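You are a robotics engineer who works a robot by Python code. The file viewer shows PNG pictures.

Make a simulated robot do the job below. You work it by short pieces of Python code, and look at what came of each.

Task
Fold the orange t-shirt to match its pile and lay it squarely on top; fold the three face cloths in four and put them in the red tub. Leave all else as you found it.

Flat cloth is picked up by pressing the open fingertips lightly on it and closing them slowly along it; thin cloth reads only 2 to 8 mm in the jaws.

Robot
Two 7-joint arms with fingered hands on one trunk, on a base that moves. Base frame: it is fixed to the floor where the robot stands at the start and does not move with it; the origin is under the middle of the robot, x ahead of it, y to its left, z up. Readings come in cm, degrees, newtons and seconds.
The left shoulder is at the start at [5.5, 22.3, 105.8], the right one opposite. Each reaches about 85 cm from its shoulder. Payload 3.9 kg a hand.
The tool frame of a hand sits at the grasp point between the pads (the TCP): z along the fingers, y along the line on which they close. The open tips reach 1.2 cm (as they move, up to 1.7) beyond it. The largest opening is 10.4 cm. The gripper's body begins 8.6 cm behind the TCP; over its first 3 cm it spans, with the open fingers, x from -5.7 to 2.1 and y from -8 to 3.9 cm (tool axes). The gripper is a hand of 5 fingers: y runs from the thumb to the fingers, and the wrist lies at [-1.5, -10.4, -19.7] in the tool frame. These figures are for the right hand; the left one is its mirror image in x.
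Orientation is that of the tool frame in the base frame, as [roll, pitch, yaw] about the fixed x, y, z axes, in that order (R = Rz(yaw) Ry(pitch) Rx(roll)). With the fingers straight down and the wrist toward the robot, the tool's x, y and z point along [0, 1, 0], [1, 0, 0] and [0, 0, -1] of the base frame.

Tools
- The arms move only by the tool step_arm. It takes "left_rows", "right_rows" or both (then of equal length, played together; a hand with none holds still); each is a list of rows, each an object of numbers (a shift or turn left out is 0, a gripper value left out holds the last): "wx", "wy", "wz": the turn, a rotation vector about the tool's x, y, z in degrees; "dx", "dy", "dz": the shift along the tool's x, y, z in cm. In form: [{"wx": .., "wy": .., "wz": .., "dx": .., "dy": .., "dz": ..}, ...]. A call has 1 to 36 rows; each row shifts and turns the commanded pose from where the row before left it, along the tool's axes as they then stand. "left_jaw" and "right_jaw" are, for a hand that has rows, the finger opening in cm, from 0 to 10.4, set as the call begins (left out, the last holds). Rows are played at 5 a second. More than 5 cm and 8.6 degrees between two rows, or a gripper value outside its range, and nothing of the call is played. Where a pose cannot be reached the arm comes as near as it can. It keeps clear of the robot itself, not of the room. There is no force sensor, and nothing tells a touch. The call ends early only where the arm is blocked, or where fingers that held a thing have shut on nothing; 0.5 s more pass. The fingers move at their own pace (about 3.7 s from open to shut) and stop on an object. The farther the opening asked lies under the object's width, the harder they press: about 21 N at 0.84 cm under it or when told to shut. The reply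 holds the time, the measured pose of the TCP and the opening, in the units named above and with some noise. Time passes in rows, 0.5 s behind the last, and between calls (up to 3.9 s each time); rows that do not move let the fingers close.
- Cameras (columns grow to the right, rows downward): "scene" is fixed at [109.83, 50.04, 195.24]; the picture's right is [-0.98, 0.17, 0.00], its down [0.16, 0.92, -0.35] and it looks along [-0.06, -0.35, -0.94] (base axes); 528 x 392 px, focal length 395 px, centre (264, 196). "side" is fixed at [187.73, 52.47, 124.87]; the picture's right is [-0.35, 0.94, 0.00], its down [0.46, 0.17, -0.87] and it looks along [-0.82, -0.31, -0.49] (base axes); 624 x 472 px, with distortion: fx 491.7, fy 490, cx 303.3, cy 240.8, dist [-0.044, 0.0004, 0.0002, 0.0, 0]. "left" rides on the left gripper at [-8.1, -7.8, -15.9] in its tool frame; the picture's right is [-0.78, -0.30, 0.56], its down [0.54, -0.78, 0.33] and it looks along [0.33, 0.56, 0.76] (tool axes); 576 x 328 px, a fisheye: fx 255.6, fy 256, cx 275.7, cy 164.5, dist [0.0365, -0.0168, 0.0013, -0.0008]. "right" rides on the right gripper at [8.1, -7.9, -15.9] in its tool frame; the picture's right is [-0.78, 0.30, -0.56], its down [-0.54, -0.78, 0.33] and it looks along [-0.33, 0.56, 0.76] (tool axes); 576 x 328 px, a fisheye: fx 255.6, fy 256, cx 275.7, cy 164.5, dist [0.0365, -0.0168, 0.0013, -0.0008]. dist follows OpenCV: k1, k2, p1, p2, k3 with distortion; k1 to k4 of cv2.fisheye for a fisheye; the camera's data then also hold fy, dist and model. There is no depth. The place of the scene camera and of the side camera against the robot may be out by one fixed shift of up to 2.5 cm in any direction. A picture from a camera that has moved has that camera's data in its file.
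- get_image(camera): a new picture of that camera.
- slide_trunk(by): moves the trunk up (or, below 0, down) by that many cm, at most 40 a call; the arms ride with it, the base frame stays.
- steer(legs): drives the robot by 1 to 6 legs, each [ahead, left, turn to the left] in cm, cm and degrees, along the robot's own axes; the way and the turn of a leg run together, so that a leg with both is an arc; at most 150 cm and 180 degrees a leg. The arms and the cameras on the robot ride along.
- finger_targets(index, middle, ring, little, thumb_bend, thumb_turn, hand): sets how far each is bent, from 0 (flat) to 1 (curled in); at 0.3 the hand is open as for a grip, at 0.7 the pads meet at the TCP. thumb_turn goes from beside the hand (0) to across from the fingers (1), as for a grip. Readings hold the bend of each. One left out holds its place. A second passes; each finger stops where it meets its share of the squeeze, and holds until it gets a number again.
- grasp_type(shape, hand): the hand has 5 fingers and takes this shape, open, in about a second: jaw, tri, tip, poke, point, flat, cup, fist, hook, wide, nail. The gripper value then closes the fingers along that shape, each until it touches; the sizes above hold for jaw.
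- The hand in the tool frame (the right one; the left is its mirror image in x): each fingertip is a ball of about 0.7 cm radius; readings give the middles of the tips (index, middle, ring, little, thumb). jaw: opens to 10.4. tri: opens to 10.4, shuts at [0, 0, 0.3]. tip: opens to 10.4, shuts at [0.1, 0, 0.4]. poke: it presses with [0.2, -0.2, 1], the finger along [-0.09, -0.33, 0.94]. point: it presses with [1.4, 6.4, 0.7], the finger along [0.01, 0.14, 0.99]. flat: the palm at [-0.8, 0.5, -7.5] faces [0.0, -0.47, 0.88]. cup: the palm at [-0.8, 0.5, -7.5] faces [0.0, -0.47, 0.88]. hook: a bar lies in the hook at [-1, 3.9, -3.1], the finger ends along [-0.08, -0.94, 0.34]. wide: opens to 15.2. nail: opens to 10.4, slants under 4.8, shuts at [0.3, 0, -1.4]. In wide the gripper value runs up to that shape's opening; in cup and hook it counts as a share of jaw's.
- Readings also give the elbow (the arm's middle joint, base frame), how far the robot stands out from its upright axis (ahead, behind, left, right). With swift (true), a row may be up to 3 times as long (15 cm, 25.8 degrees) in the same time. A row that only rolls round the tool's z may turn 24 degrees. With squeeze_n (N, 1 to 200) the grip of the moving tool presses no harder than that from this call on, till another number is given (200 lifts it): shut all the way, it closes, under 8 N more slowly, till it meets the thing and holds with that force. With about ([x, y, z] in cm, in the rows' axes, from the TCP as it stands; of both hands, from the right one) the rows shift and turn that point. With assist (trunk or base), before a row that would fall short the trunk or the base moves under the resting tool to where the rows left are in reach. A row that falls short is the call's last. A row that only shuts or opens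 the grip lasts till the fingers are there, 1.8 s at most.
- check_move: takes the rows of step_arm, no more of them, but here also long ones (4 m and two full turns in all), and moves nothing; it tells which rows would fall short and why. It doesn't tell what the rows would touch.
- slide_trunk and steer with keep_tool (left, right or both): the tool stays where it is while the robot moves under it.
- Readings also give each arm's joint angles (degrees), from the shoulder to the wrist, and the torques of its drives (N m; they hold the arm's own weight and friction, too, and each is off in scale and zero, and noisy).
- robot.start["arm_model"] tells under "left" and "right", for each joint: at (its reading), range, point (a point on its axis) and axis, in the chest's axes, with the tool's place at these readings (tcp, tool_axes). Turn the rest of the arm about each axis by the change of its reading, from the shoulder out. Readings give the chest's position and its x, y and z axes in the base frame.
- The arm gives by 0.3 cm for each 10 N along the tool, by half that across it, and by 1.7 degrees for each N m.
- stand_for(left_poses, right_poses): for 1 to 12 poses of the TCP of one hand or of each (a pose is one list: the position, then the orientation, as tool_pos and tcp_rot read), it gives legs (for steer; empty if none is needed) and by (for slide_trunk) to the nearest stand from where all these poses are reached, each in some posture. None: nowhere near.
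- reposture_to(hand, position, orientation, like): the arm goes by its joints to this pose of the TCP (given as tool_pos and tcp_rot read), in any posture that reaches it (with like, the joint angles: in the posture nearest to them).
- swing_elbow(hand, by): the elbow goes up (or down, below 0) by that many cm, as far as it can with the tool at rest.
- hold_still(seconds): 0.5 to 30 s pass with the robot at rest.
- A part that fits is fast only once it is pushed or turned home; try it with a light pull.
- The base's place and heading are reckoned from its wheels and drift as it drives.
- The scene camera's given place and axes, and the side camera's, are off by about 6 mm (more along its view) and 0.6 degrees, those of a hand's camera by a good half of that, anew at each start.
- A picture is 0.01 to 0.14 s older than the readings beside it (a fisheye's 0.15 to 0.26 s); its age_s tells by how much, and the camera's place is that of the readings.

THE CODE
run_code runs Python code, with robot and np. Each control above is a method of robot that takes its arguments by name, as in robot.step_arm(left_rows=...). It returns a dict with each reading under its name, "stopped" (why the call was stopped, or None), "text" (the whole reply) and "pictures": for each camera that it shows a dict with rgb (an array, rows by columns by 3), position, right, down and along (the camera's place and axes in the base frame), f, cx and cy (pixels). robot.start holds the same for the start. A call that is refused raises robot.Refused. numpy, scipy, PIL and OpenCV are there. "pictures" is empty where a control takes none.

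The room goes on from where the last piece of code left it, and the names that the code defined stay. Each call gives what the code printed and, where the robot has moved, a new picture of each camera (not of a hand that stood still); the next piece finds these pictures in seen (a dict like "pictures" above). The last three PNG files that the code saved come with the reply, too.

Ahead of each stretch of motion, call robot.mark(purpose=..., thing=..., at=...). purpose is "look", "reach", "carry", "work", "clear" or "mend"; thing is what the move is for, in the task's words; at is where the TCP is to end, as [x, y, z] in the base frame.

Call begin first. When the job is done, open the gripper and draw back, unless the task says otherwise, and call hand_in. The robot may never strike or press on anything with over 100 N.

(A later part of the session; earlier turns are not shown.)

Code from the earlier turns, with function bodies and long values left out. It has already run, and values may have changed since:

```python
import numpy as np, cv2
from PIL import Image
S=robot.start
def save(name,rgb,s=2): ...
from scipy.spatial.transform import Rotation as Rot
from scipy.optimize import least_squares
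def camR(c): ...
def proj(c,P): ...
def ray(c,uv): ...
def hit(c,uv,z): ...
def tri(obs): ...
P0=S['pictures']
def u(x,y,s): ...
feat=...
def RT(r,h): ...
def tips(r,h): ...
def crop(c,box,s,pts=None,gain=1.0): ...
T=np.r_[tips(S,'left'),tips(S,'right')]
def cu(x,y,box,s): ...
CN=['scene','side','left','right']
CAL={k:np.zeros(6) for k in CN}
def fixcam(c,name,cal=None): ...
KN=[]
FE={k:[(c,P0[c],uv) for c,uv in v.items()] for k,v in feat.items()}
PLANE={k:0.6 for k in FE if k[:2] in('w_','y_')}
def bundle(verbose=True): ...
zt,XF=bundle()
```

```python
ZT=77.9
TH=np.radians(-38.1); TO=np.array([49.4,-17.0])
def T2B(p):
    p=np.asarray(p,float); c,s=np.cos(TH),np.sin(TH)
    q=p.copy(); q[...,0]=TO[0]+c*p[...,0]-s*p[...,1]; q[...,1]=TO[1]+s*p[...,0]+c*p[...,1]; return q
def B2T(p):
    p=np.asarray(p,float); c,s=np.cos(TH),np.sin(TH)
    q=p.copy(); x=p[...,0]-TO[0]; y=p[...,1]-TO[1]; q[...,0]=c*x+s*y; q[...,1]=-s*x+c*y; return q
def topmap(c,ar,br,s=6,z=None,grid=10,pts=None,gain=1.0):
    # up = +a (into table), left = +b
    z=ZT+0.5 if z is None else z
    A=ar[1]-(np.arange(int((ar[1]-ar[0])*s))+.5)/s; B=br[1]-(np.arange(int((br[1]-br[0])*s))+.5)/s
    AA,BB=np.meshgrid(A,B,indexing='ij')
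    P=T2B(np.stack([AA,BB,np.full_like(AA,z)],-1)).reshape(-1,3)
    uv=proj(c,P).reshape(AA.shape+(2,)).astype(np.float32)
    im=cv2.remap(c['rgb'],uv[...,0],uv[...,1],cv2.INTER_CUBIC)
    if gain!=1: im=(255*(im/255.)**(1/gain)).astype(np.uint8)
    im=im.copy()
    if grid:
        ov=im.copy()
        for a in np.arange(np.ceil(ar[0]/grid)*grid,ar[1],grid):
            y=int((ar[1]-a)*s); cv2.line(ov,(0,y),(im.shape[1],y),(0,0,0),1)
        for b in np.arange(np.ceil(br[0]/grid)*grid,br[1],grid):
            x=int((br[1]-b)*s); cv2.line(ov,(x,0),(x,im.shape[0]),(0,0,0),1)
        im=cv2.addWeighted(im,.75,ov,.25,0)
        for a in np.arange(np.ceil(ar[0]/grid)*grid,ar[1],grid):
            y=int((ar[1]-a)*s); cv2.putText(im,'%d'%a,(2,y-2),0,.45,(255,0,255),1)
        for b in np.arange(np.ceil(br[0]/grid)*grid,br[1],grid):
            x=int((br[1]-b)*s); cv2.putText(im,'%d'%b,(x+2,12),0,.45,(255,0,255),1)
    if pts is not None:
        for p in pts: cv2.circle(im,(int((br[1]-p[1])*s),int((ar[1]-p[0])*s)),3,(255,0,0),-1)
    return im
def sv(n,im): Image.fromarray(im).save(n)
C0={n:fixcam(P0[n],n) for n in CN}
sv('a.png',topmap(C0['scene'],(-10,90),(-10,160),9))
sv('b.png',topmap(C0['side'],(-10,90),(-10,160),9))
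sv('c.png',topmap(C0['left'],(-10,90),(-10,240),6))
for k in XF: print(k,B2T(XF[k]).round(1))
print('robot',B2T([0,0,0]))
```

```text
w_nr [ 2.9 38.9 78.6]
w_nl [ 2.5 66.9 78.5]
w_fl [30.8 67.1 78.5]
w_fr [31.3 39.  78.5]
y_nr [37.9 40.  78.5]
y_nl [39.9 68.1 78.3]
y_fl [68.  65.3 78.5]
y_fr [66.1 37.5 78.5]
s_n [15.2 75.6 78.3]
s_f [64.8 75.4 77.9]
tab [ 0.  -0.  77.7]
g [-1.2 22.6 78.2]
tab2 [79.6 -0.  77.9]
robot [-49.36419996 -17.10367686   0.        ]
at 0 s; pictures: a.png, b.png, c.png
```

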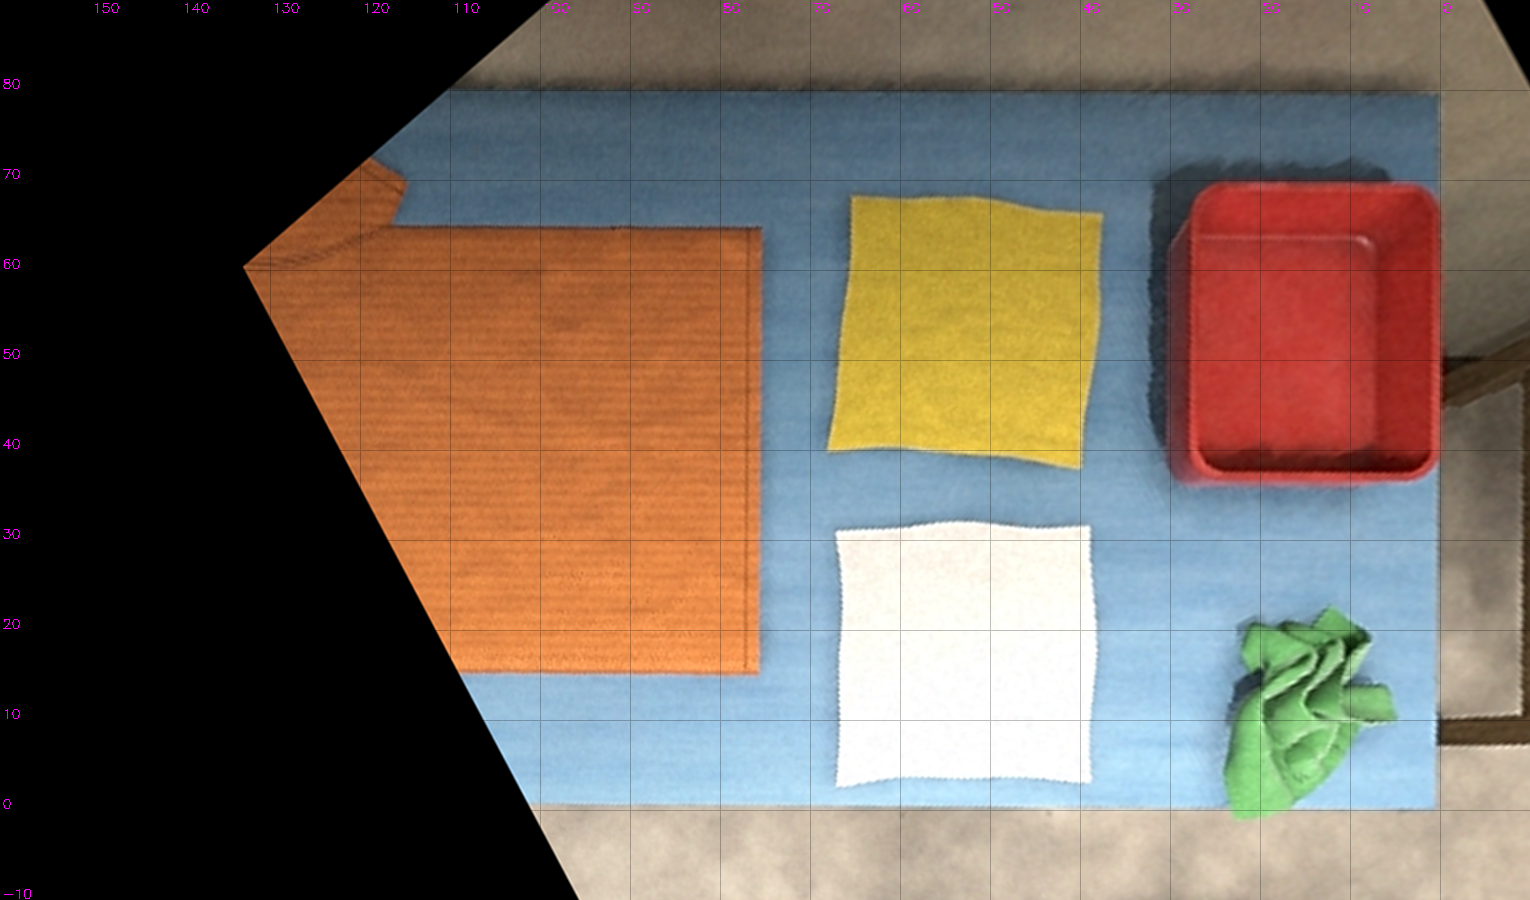

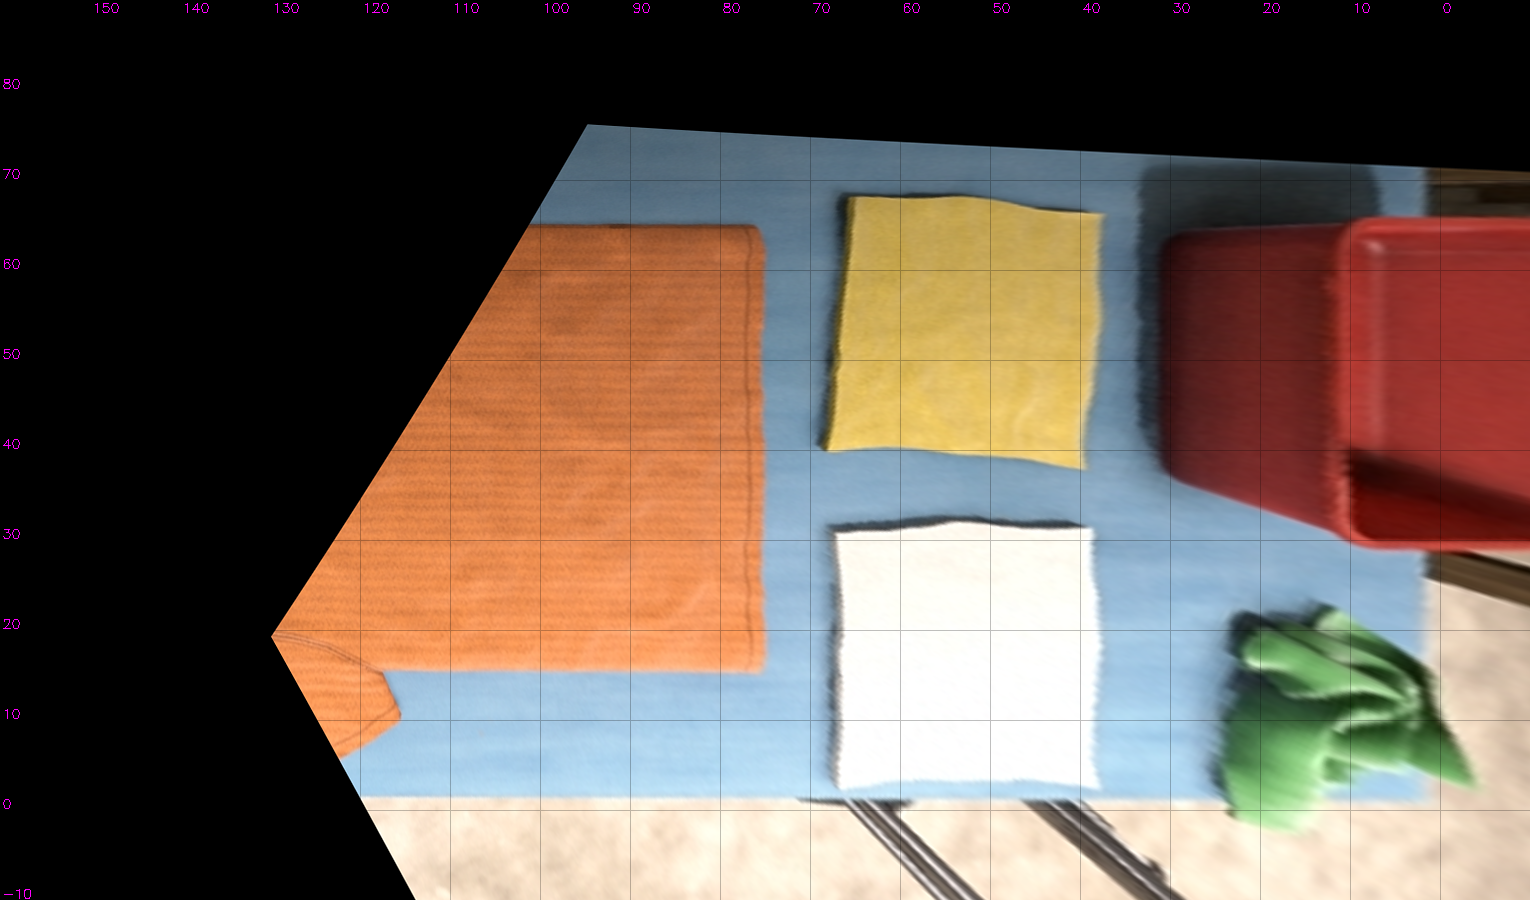

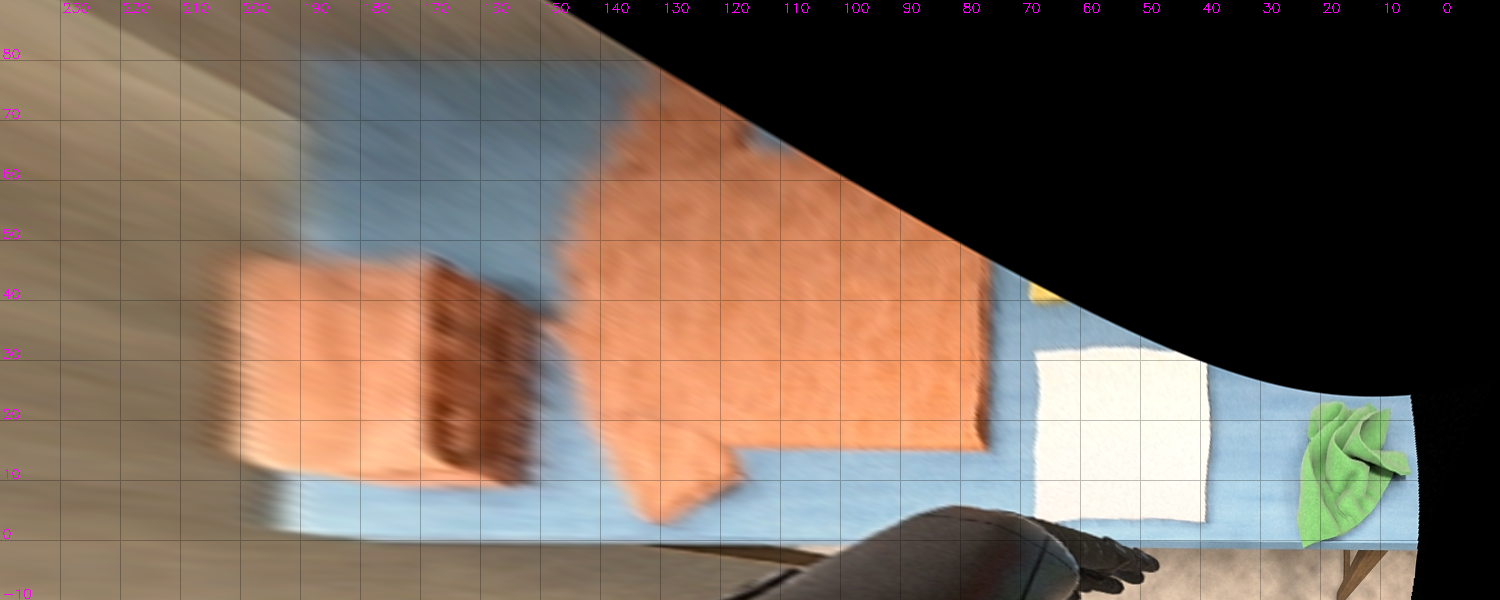

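```python
def toolR(yaw=0,tilt=0,roll=0):
    # table-frame orientation: yaw = heading of tool y (thumb->fingers); tilt>0 leans fingers forward
    R0=np.array([[0,1,0],[1,0,0],[0,0,-1.]])
    return Rot.from_euler('z',yaw,degrees=True).as_matrix()@Rot.from_euler('y',-tilt,degrees=True).as_matrix()@Rot.from_euler('x',roll,degrees=True).as_matrix()@R0
RTB=Rot.from_euler('z',TH).as_matrix()
def poseB(p,R): return list(map(float,T2B(p)))+list(map(float,Rot.from_matrix(RTB@R).as_euler('xyz',degrees=True)))
for a in (40,55,62,72):
  for tilt in (0,25):
    try:
        r=robot.stand_for(left_poses=[poseB([a,133,79],toolR(0,tilt))],right_poses=[poseB([min(a,62),80,79],toolR(0,tilt))])
        print(a,tilt,r['text'])
    except Exception as e: print(a,tilt,e)
for nm,uv in [('leg wood',(463,183)),('leg wood2',(521,168)),('leg dark',(410,161))]:
    print(nm,B2T(hit(C0['side'],uv,0)).round(0))
for uv in [(1197,560),(1240,680),(1380,745),(1400,415),(1290,440)]:
    print([hit(C0['scene'],u(*uv,3),z).round(0) for z in (10,25)])
for uv in [(190,0),(400,135)]:
    d=RTB.T@ray(C0['left'],u(*uv,3)); p=B2T(C0['left']['position']); print(p+d*(82-p[0])/d[0])
for uv in [(710,315),(1020,980)]: print(B2T(hit(C0['right'],u(*uv,3),5)))
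```

```text
40 0 legs: [[97.5, 60.0, 0.0], [0.0, 0.0, -15.0]]
by: 0.0
40 25 legs: [[90.0, 52.5, 0.0], [0.0, 0.0, -15.0]]
by: 0.0
55 0 legs: [[112.5, 75.0, 0.0], [0.0, 0.0, -30.0]]
by: 0.0
55 25 legs: [[97.5, 60.0, 0.0], [0.0, 0.0, -30.0]]
by: 0.0
62 0 legs: [[105.0, 52.5, 0.0], [0.0, 0.0, -30.0]]
by: 10.0
62 25 legs: [[112.5, 75.0, 0.0], [0.0, 0.0, -30.0]]
by: 0.0
72 0 legs: None
by: None
72 25 legs: [[120.0, 75.0, 0.0], [0.0, 0.0, -60.0]]
by: 10.0
leg wood [-185.  -64.    0.]
leg wood2 [-243.  -62.    0.]
leg dark [-184. -115.    0.]
[array([ 27., -10.,  10.]), array([34., -5., 25.])]
[array([26., 11., 10.]), array([33., 15., 25.])]
[array([ 8., 26., 10.]), array([16., 28., 25.])]
[array([-16., -30.,  10.]), array([ -6., -24.,  25.])]
[array([  4., -29.,  10.]), array([ 13., -23.,  25.])]
[ 82.         213.39687365 142.52924784]
[ 82.         213.41247413  74.02005659]
[74.84690254 32.674893    5.        ]
[  72.30081558 -101.28546026    5.        ]
at 0 s; pictures: scene, side
```

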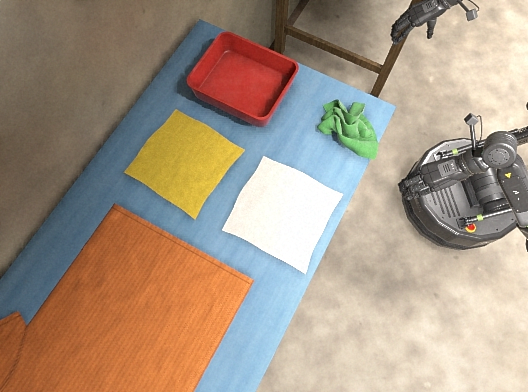

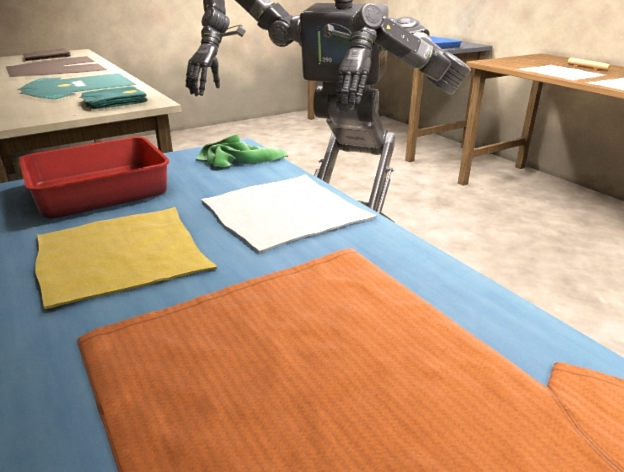

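```python
pts=[[x,y,z] for x in (0,10,20) for y in (0,) for z in (40,50,60,70,80,90,100,110)]
im=crop(C0['side'],(270,0,450,240),5,None,1.6)
for x,col in ((0,(255,0,0)),(10,(0,255,0)),(20,(0,0,255))):
  for y in (-10,10):
    for z in (30,40,50,60,70,80,90,100,110):
        p=(proj(C0['side'],[x,y,z])[0]-[270,0]+.5)*5
        cv2.circle(im,(int(p[0]),int(p[1])),3,col,-1)
        if y==10 and x==0: cv2.putText(im,str(z),(int(p[0])+4,int(p[1])),0,.5,col,1)
sv('a.png',im)
sv('b.png',crop(C0['scene'],(380,90,528,270),6,None,1.6))
AM=S['arm_model']
def fk(h,q):
    m=AM[h]; R=np.eye(3); t=np.zeros(3); pts=[];axs=[]
    for i in range(7):
        ax=np.array(m['axis'][i]); ax/=np.linalg.norm(ax); p=np.array(m['point'][i])
        pts.append(R@p+t); axs.append(R@ax)
        Ri=Rot.from_rotvec(ax*np.radians(q[i]-m['at'][i])).as_matrix()
        t=t+R@(p-Ri@p); R=R@Ri
    return R@np.array(m['tcp'])+t, R@np.array(m['tool_axes']).T, np.array(pts),np.array(axs)
for h in ('left','right'):
    p,R,pts,axs=fk(h,AM[h]['at'])
    print(p,R.round(2),np.linalg.norm(pts[3]-pts[1]),np.linalg.norm(pts[5]-pts[3]),R.T@(pts[5]-p))
    p,R,pts,axs=fk(h,[0]*7); print(p.round(1),R.round(2),pts.round(1),axs.round(2))
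```

```text
[56.82 17.04 -3.74] [[-0.    0.99  0.16]
 [ 1.    0.   -0.  ]
 [-0.    0.16 -0.99]] 32.82391506203975 30.308160617233106 [  1.500661 -10.441175 -19.725664]
[  0.4  20.8 -85. ] [[ 0.   0.8 -0.6]
 [ 1.  -0.  -0. ]
 [-0.  -0.6 -0.8]] [[  3.8  15.4   0. ]
 [  3.8  22.4   0. ]
 [  3.9  22.4  -9.8]
 [  5.9  22.3 -32.7]
 [  3.9  22.3 -42.4]
 [  3.9  22.3 -63. ]
 [  3.9  22.3 -68.5]] [[-0. -1.  0.]
 [ 1. -0.  0.]
 [-0.  0.  1.]
 [-0. -1.  0.]
 [-0.  0.  1.]
 [-0. -1.  0.]
 [-0.  0.  1.]]
[ 43.45 -33.82  -8.49] [[-0.    0.99  0.16]
 [ 1.    0.    0.  ]
 [ 0.    0.16 -0.99]] 32.815964102857016 30.31180298167696 [ -1.496348 -10.43744  -19.721272]
[  0.4 -20.8 -85. ] [[ 0.   0.8 -0.6]
 [ 1.  -0.  -0. ]
 [-0.  -0.6 -0.8]] [[  3.8 -15.3   0. ]
 [  3.8 -22.2   0.1]
 [  3.8 -22.2  -9.8]
 [  5.9 -22.3 -32.7]
 [  3.9 -22.3 -42.4]
 [  3.9 -22.3 -62.9]
 [  3.9 -22.3 -68.4]] [[-0. -1.  0.]
 [-1.  0. -0.]
 [ 0. -0. -1.]
 [-0. -1.  0.]
 [ 0. -0. -1.]
 [-0. -1.  0.]
 [ 0. -0. -1.]]
at 0 s; pictures: a.png, b.png
```

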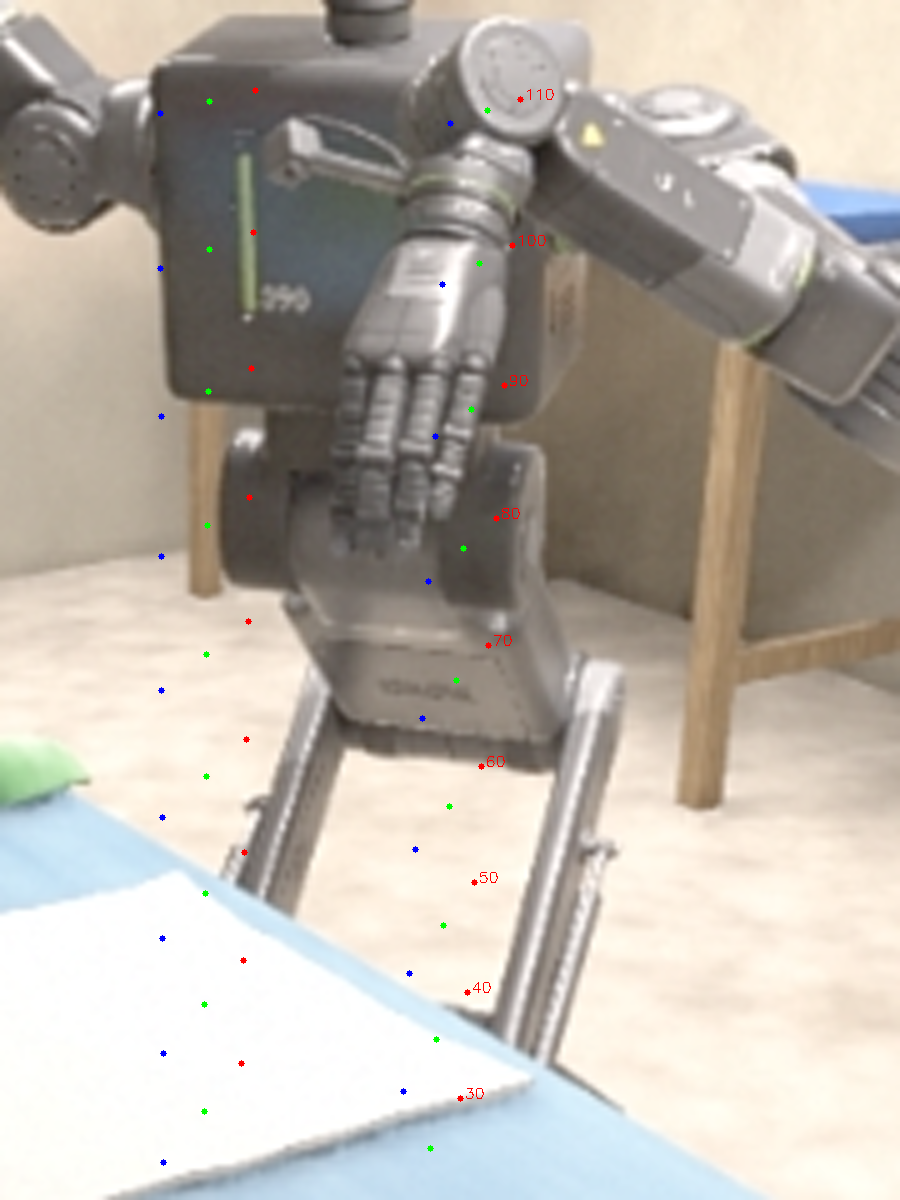

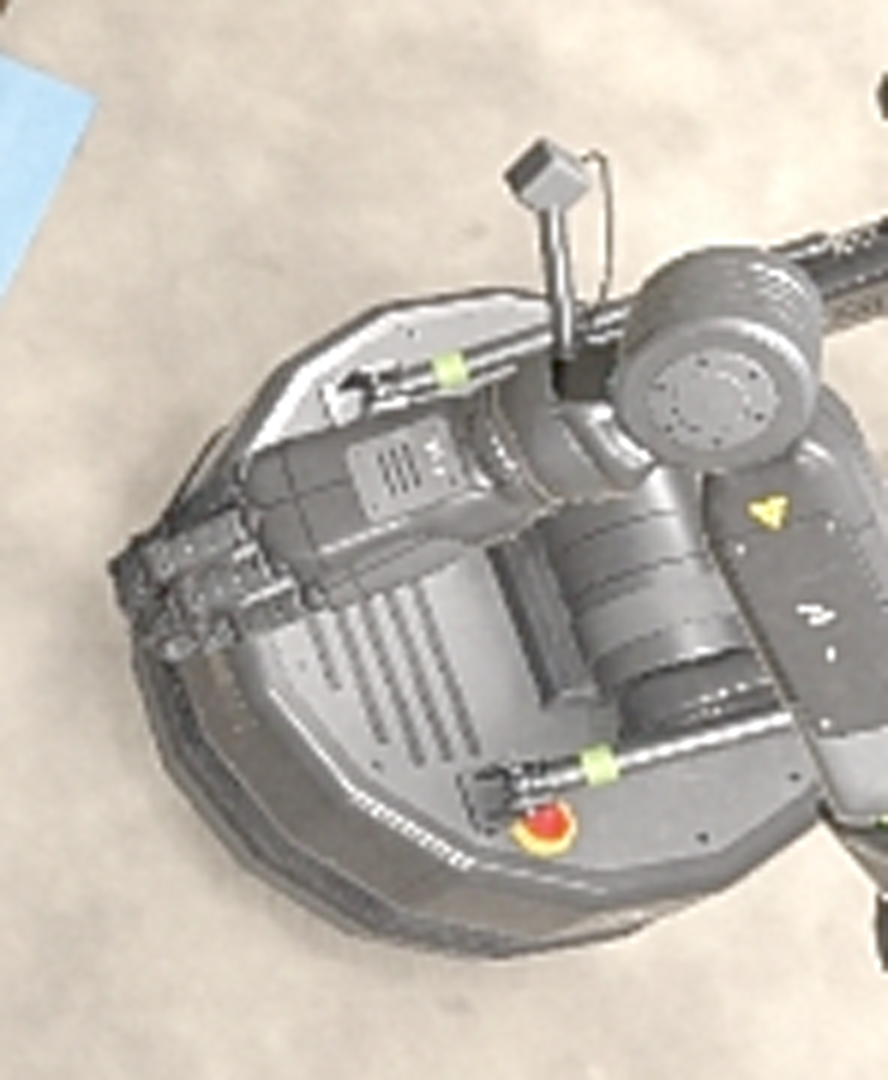

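```python
ims=[topmap(C0[n],(-150,90),(-80,240),2.4,z=0,grid=20) for n in ('scene','side','left','right')]
sv('a.png',np.vstack([np.hstack(ims[:2]),np.hstack(ims[2:])]))
```

```text
at 0 s; pictures: a.png
```

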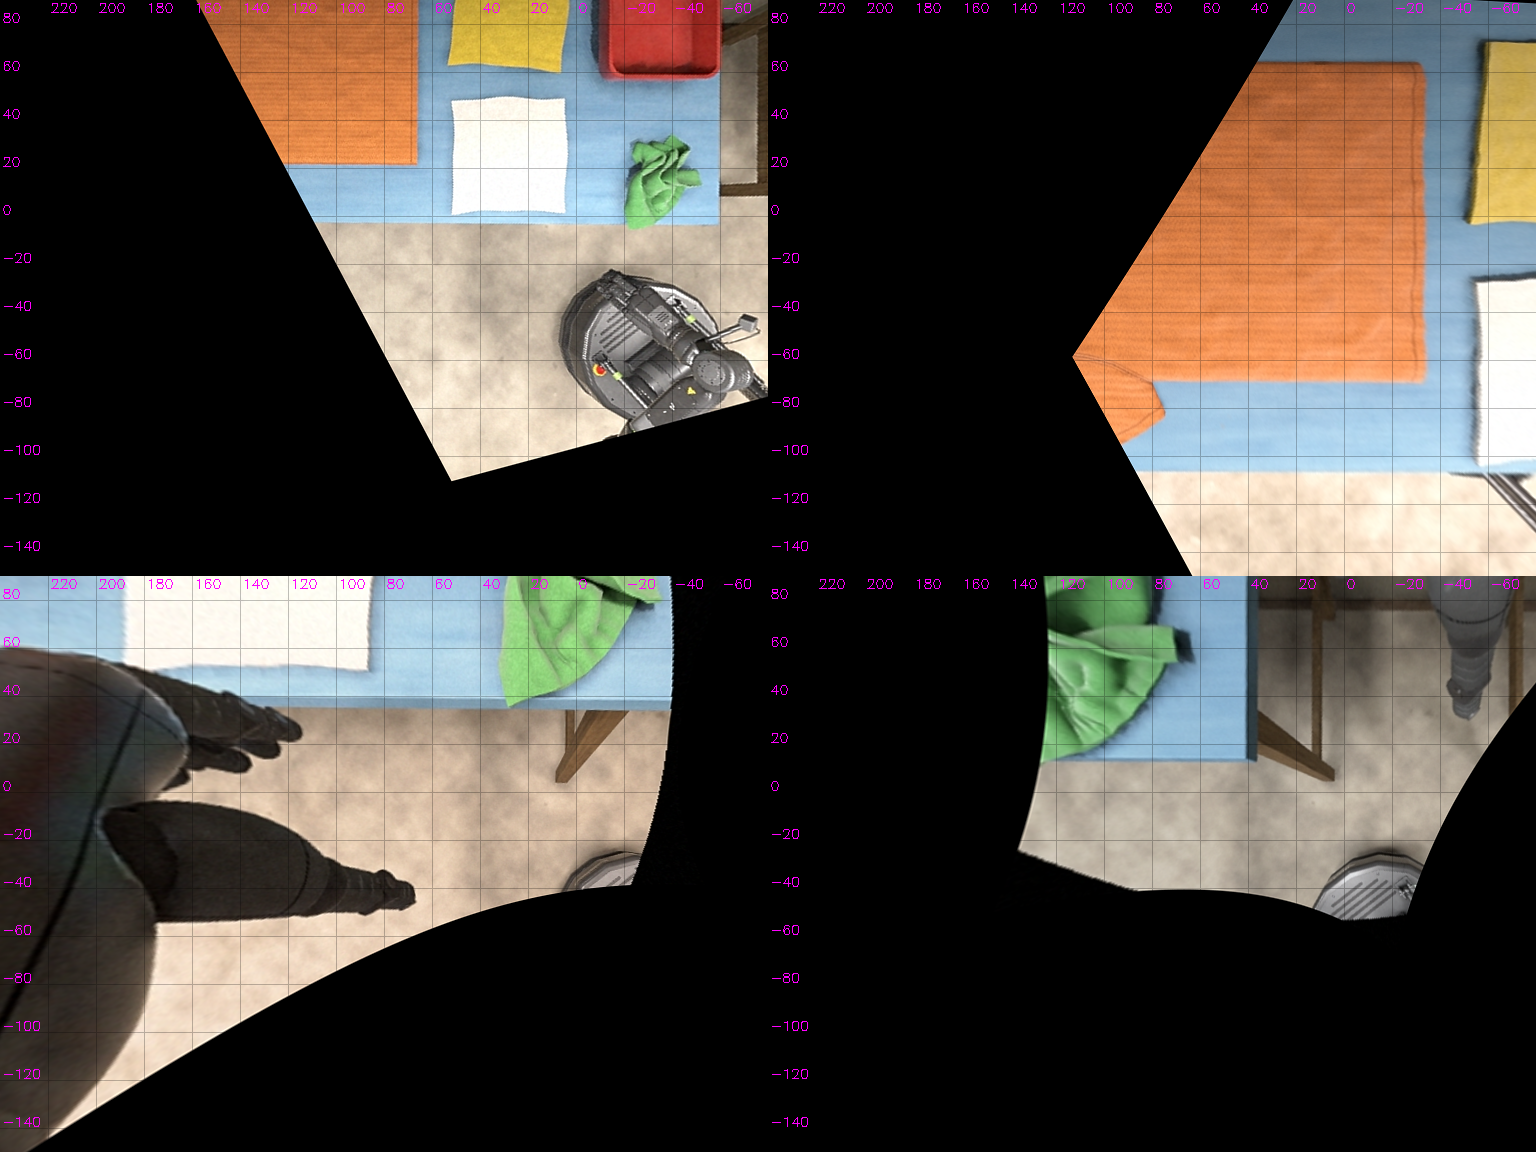

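```python
LAST=S; LOG=[]
def base_T(r=None):
    r=LAST if r is None else r
    x,y,h=r['robot x, y, heading']; p=B2T([x,y,0]); return p[0],p[1],h-np.degrees(TH)
def leg_to(a,b,h):
    a0,b0,h0=base_T(); d=np.array([a-a0,b-b0]); th=np.radians(h-h0)
    an=-np.radians(h0)-th/2
    v=np.array([[np.cos(an),-np.sin(an)],[np.sin(an),np.cos(an)]])@d
    if abs(th)>1e-6: v*= (th/2)/np.sin(th/2)
    return [float(v[0]),float(v[1]),float(h-h0)]
def show(r):
    print('t',r['t'],'stopped',r['stopped'],'base',np.round(base_T(r),1),'chest z',r['chest position'][2])
    for h in('left','right'):
        print(' ',h,B2T(r[h+'_tool_pos']).round(2),'w',r[h+'_grip_width'],'q',r[h+'_joint angles'],'elb',B2T(r[h+'_elbow']).round(0))
def upd(r,v=True):
    global LAST
    LAST=r; LOG.append(r)
    if v: show(r)
    return r
robot.mark(purpose='reach',thing='orange t-shirt',at=[float(v) for v in T2B([35,127,93.6])])
lg=leg_to(-36,62,0); print(lg)
r=upd(robot.steer(legs=[lg])); print(r['text'])
```

```text
[39.11020388605993, 71.48789261797785, -38.1]
t 4.8 stopped None base [-36.8  62.   -1.6] chest z 106.39
  left [21.35 77.56 93.58] w 10.37 q [81.5, 36.3, -51.8, 103.5, 49.6, -97.9, 49.6] elb [ -3. 102.  99.]
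  right [ 6.18 27.04 90.95] w 10.37 q [2.2, 132.2, -5.9, 129.1, 79.1, -28.0, 61.4] elb [-27.  15. 127.]
t: 4.8
left_tool_pos: [114.06, 30.86, 93.58]
left_tcp_rot: [-179.8, 0.0, 50.6]
left_grip_width: 10.37
left_shape: jaw
left_bend: [0.3, 0.3, 0.3, 0.3, 0.3, 0.97]
left_fingertips: [[-0.71, 5.79, 0.23], [1.1, 5.85, 0.43], [2.83, 5.95, 0.01], [4.31, 5.67, -1.92], [-0.01, -5.88, 0.22]]
left_joint angles: [81.5, 36.3, -51.8, 103.5, 49.6, -97.9, 49.6]
left_joint torques: [13.89, 0.48, 4.53, 1.48, -0.51, 0.44, -0.03]
left_elbow: [109.4, 65.1, 98.8]
right_tool_pos: [70.95, 0.47, 90.95]
right_tcp_rot: [-179.8, -0.2, 50.5]
right_grip_width: 10.37
right_shape: jaw
right_bend: [0.3, 0.3, 0.3, 0.3, 0.3, 0.97]
right_fingertips: [[0.59, 5.82, 0.32], [-1.13, 5.82, 0.46], [-2.8, 5.96, 0.03], [-4.32, 5.69, -1.91], [0.01, -5.89, 0.12]]
right_joint angles: [2.2, 132.2, -5.9, 129.1, 79.1, -28.0, 61.4]
right_joint torques: [6.37, 8.64, 4.6, -3.93, -0.32, 0.37, -0.01]
right_elbow: [37.1, 11.8, 127.3]
trunk travel left (down, up): [-18.2, 21.0]
robot x, y, heading: [58.7, 54.53, -39.7]
stands out: [65.0, 42.0, 48.0, 55.0]
chest position: [60.31, 53.14, 106.39]
chest axes: [[0.7619, -0.628, -0.1583], [0.6361, 0.7716, 0.0004], [0.1219, -0.101, 0.9874]]
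at 5 s; pictures: scene, right, left, side
```

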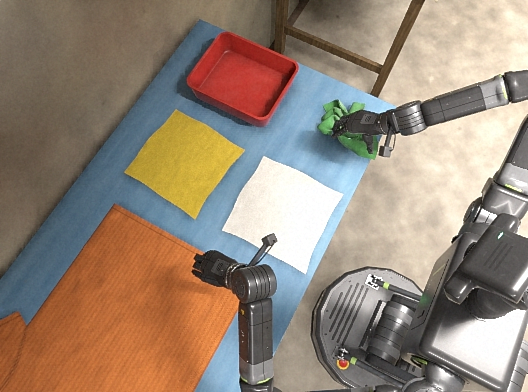

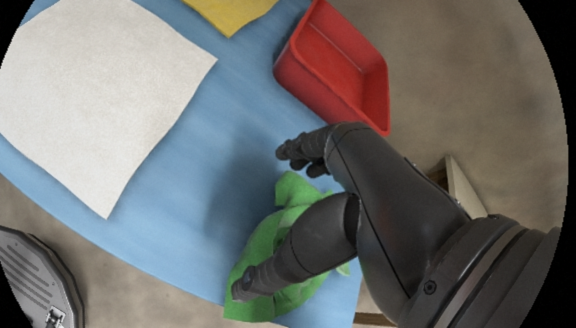

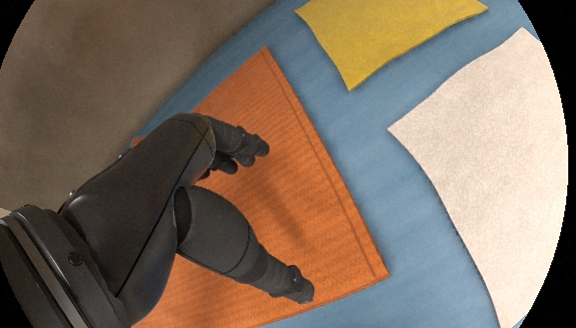

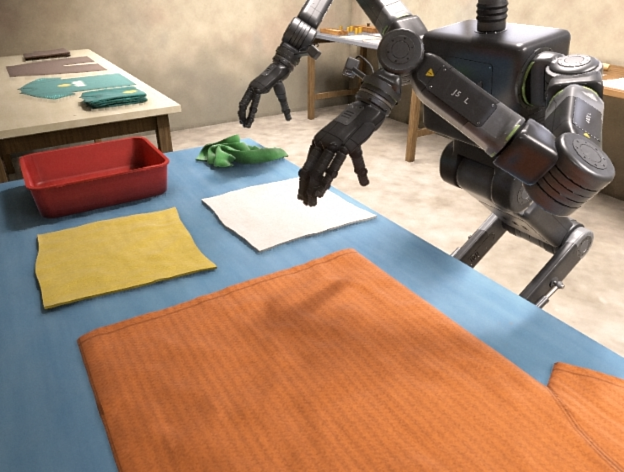

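```python
P1={k:dict(v) for k,v in seen.items()}; R1=LAST
save('a.png',P1['left']['rgb'],3); save('b.png',P1['right']['rgb'],3)
T1=np.r_[tips(R1,'left'),tips(R1,'right')]
sv('c.png',np.hstack([crop(fixcam(P1['side'],'side'),(225,65,305,145),9,T1,1.6),crop(fixcam(P1['side'],'side'),(290,135,380,215),9,T1,1.6)]))
```

```text
at 5 s; pictures: a.png, b.png, c.png
```

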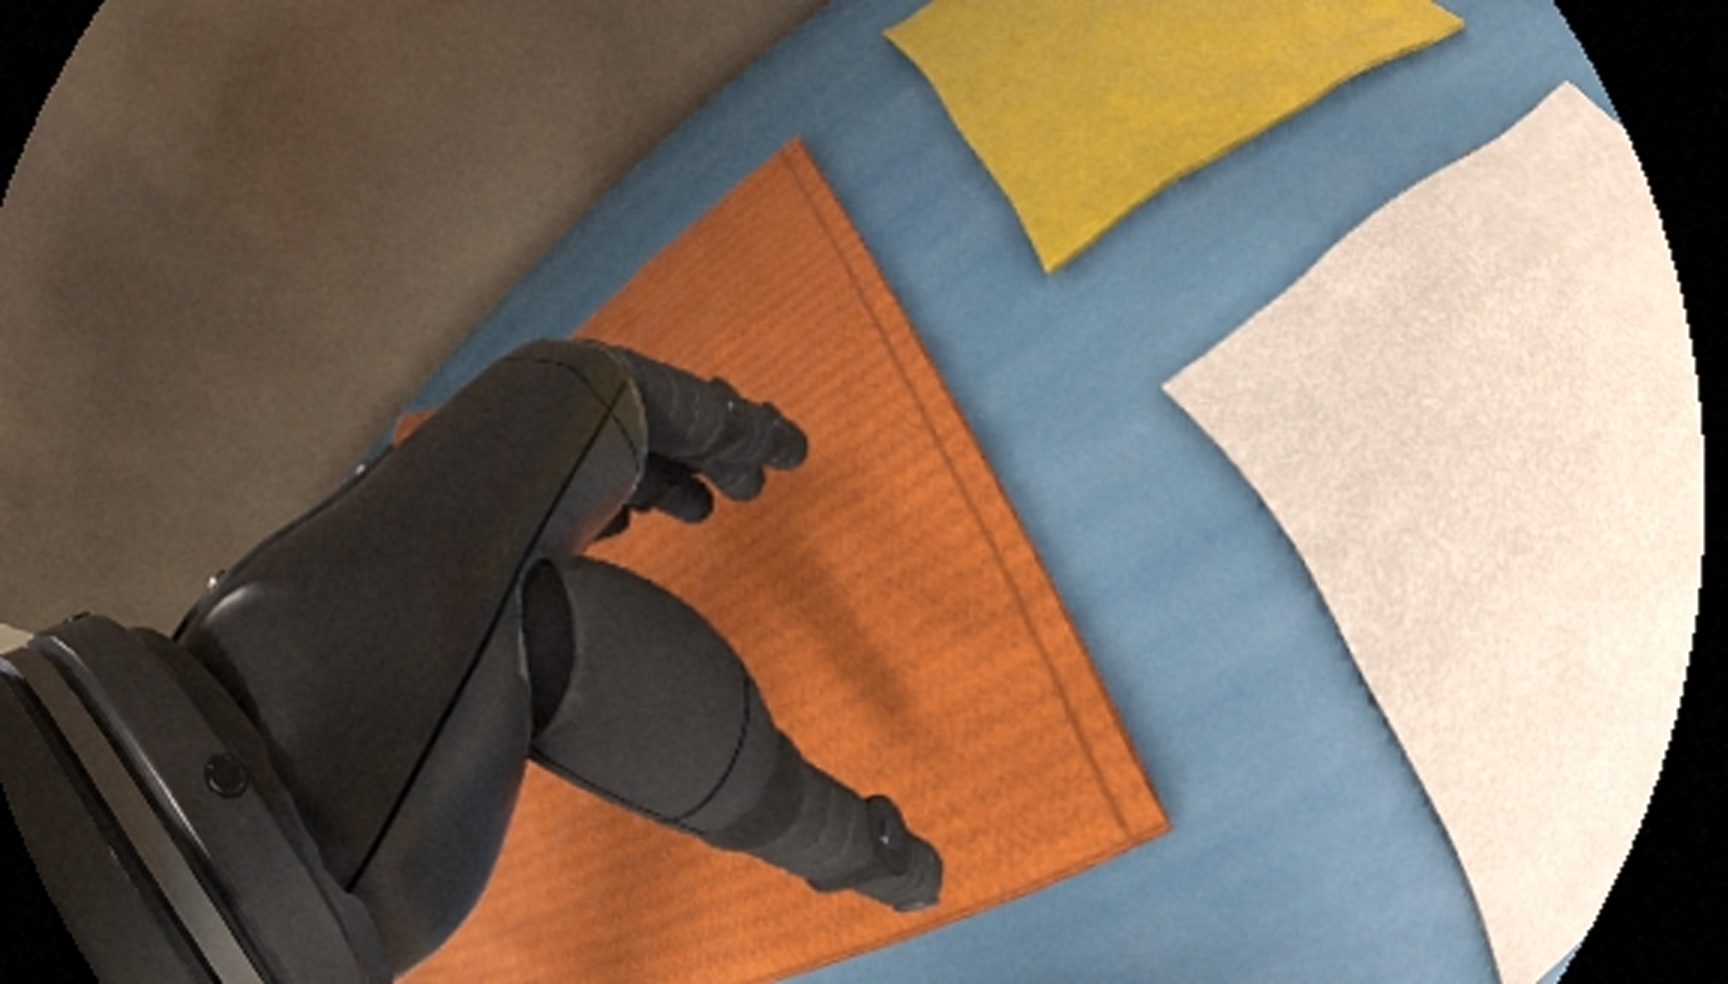

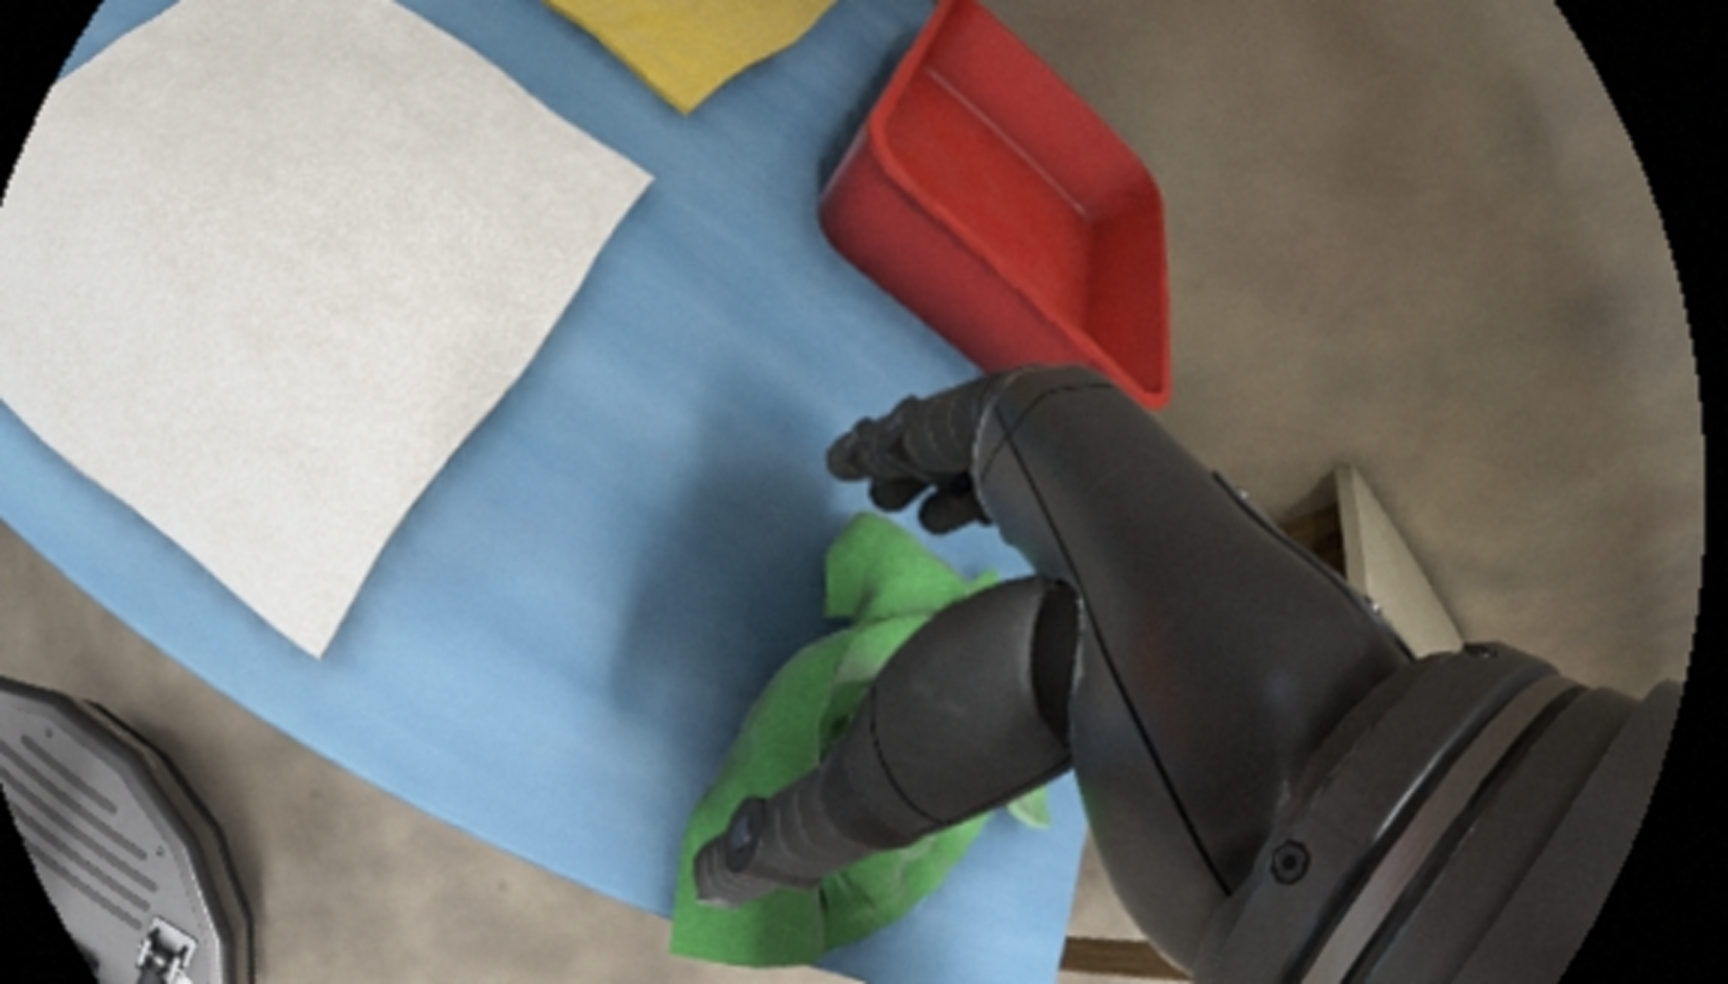

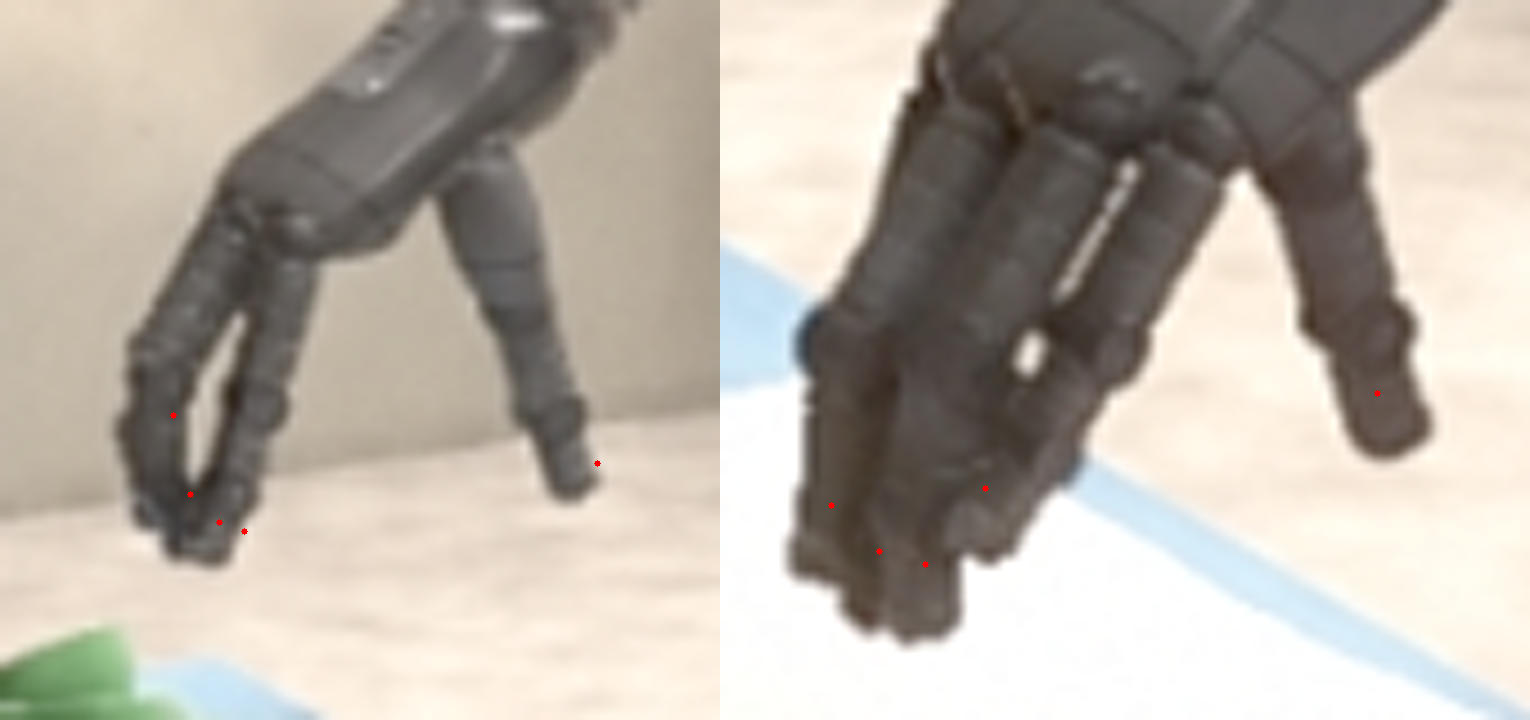

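```python
DR={0:np.zeros(3),1:np.zeros(3)}; PIV={0:np.zeros(2),1:np.array(R1['robot x, y, heading'][:2])}; STAND=1
def Dmat(k,dr=None):
    d=(DR if dr is None else dr)[k]; R=Rot.from_euler('z',d[2],degrees=True).as_matrix()
    pv=np.r_[PIV[k],0]; return R,pv-R@pv+np.r_[d[:2],0]
def truecam(c,n,k,cal=None,dr=None):
    d=fixcam(c,n,cal)
    if n in('left','right'):
        R,t=Dmat(k,dr); d['position']=R@d['position']+t
        for a in('right','down','along'): d[a]=R@d[a]
    return d
FE={k:[(n,c,uv,0) for n,c,uv in v] for k,v in FE.items()}
KN=[(n,c,uv,P,s*1.5,0) for n,c,uv,P,s in KN]
for k,x,y in [('s_f',798,135),('s_n',1170,826),('y_fl',883,34),('y_nl',1049,273),('y_nr',1466,22),('w_fl',1161,386),('w_fr',1568,81)]:
    FE[k].append(('left',P1['left'],u(x,y,3),1))
for k,x,y in [('w_fr',655,178),('w_nr',320,659),('y_nr',687,114),('g',669,952)]:
    FE[k].append(('right',P1['right'],u(x,y,3),1))
for box,lst in [((225,65),[(9,569,474),(5,210,540)]),((290,135),[(4,1388-720,420),(3,988-720,525),(2,922-720,600)])]:
    for i,x,y in lst: KN.append(('side',P1['side'],cu(x,y,box,9),T1[i],2.0,1))
def bundle(verbose=True):
    keys=list(FE); ds=[k for k in DR if k!=0]
    X0=np.array([tri([(truecam(c,n,s),uv) for n,c,uv,s in FE[k]])[0] for k in keys])
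    nd=28+3*len(ds)
    def unpack(x):
        dr={0:np.zeros(3)}; dr.update({k:x[28+3*i:31+3*i] for i,k in enumerate(ds)})
        return {n:x[6*i:6*i+6] for i,n in enumerate(CN)},x[24:27],x[27],dr,x[nd:].reshape(-1,3)
    def res(x):
        cal,sh,zt,dr,X=unpack(x); r=[]; cache={}
        def gc(c,n,s):
            key=(id(c),s)
            if key not in cache: cache[key]=truecam(c,n,s,cal,dr)
            return cache[key]
        for n in CN:
            p=cal[n]
            if n in('scene','side'):
                r+=list((p[:3]-camR(P0[n])@sh)/np.array([.4,.4,.7])); r+=list(p[3:]/.45)
            else: r+=list(p[:3]/.25); r+=list(p[3:]/.3)
        r+=list(sh/1.2)
        for k in ds: r+=list(dr[k]/4)
        for n,c,uv,P,sg,s in KN:
            R,t=Dmat(s,dr); r+=list((proj(gc(c,n,s),R@P+t)[0]-uv)/sg)
        for k,Pk in zip(keys,X):
            for n,c,uv,s in FE[k]: r+=list((proj(gc(c,n,s),Pk)[0]-uv)/0.7)
            if k in PLANE: r.append((Pk[2]-zt-PLANE[k])/0.2)
        return np.array(r)
    x0=np.r_[np.concatenate([CAL[n] for n in CN]),0,0,0,78,np.concatenate([DR[k] for k in ds]),X0.ravel()]
    o=least_squares(res,x0,loss='soft_l1',max_nfev=30)
    cal,sh,zt,dr,X=unpack(o.x)
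    cov=np.linalg.inv(o.jac.T@o.jac)
    for n in CN: CAL[n]=cal[n].copy()
    for k in ds: DR[k]=dr[k].copy()
    if verbose:
        print({n:CAL[n].round(2) for n in CN},sh.round(2),'zt',zt,'+-',cov[27,27]**.5,'cost',o.cost,len(o.fun),DR)
        for k,Pk in zip(keys,X): print(k,B2T(Pk).round(2))
    return zt,dict(zip(keys,X))
zt,XF=bundle()
```

```text
{'scene': array([ 0.74, -0.02, -0.12,  0.42, -0.57,  0.2 ]), 'side': array([ 0.37, -0.51,  0.31,  0.01, -0.1 , -0.16]), 'left': array([ 0.17, -0.03,  0.86,  0.28, -0.17,  0.15]), 'right': array([ 0.1 , -0.17, -0.  , -0.03, -0.35, -0.07])} [-0.66  0.15  0.21] zt 77.9712870064223 +- 0.16599410104043913 cost 20.91245191777497 172 {0: array([0., 0., 0.]), 1: array([ 0.75566335, -0.39146778,  0.82962669])}
w_nr [ 2.9  38.93 78.67]
w_nl [ 2.43 66.94 78.56]
w_fl [30.81 67.2  78.65]
w_fr [31.31 39.   78.57]
y_nr [37.78 40.02 78.55]
y_nl [39.78 68.14 78.42]
y_fl [67.96 65.57 78.74]
y_fr [66.1  37.63 78.61]
s_n [15.01 75.68 78.37]
s_f [64.74 75.53 78.15]
tab [-7.000e-02 -1.200e-01  7.768e+01]
g [-1.21 22.79 78.36]
tab2 [79.62  0.09 77.97]
at 5 s; pictures: none, as the robot has not moved
```

```python
ZT=78.0
def told2T(p,k=None):
    R,t=Dmat(STAND if k is None else k); return B2T(np.asarray(p,float)@R.T+t)
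def T2told(p,k=None):
    R,t=Dmat(STAND if k is None else k); return (T2B(p)-t)@R
def RT2told(R_,k=None):
    R,t=Dmat(STAND if k is None else k); return R.T@RTB@R_
def Rtold2T(R_,k=None):
    R,t=Dmat(STAND if k is None else k); return RTB.T@R@R_
def base_T(r=None):
    r=LAST if r is None else r
    x,y,h=r['robot x, y, heading']; p=told2T([x,y,0]); return p[0],p[1],h+DR[STAND][2]-np.degrees(TH)
def pose(h,r=None):
    r=LAST if r is None else r
    return told2T(r[h+'_tool_pos']),Rtold2T(RT(r,h))
def ytr(R):
    R0=np.array([[0,1,0],[1,0,0],[0,0,-1.]]); e=Rot.from_matrix(R@R0.T).as_euler('xyz',degrees=True); return np.array([e[2],-e[1],e[0]])
def show(r):
    print('t',r['t'],'stopped',r['stopped'],'base',np.round(base_T(r),1),'chest z',r['chest position'][2])
    for h in('left','right'):
        p,R=pose(h,r)
        print(' ',h,p.round(2),ytr(R).round(1),'w',r[h+'_grip_width'],'q',r[h+'_joint angles'],'elb',told2T(r[h+'_elbow']).round(0))
def newstand():
    global STAND
    R,t=Dmat(STAND); pv=np.array(LAST['robot x, y, heading'][:2]); tp=R@np.r_[pv,0]+t
    k=STAND+1; PIV[k]=pv; DR[k]=np.r_[tp[:2]-pv,DR[STAND][2]]; STAND=k
def mark(purpose,thing,p): robot.mark(purpose=purpose,thing=thing,at=[round(float(v),1) for v in T2told(p)])
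def drive(a,b,h=0,**kw):
    lg=leg_to(a,b,h); r=robot.steer(legs=[lg],**kw); upd(r,False); newstand(); show(r); return r
def cam(n,k=None,src=None): return truecam((seen if src is None else src)[n],n,STAND if k is None else k)
mark('reach','orange t-shirt',[35,127,93.6])
r=drive(-22,110,0)
```

```text
t 8.2 stopped None base [-22.1 109.4   0.3] chest z 106.39
  left [ 35.26 126.39  93.59] [ 0.3 -0.2  0. ] w 10.37 q [81.5, 36.3, -51.8, 103.5, 49.7, -97.9, 49.6] elb [ 10. 150.  99.]
  right [21.53 75.46 90.97] [ 0.2 -0.2  0.2] w 10.37 q [2.2, 132.3, -5.9, 129.1, 79.1, -28.0, 61.4] elb [-12.  63. 127.]
at 8 s; pictures: scene, right, left, side
```

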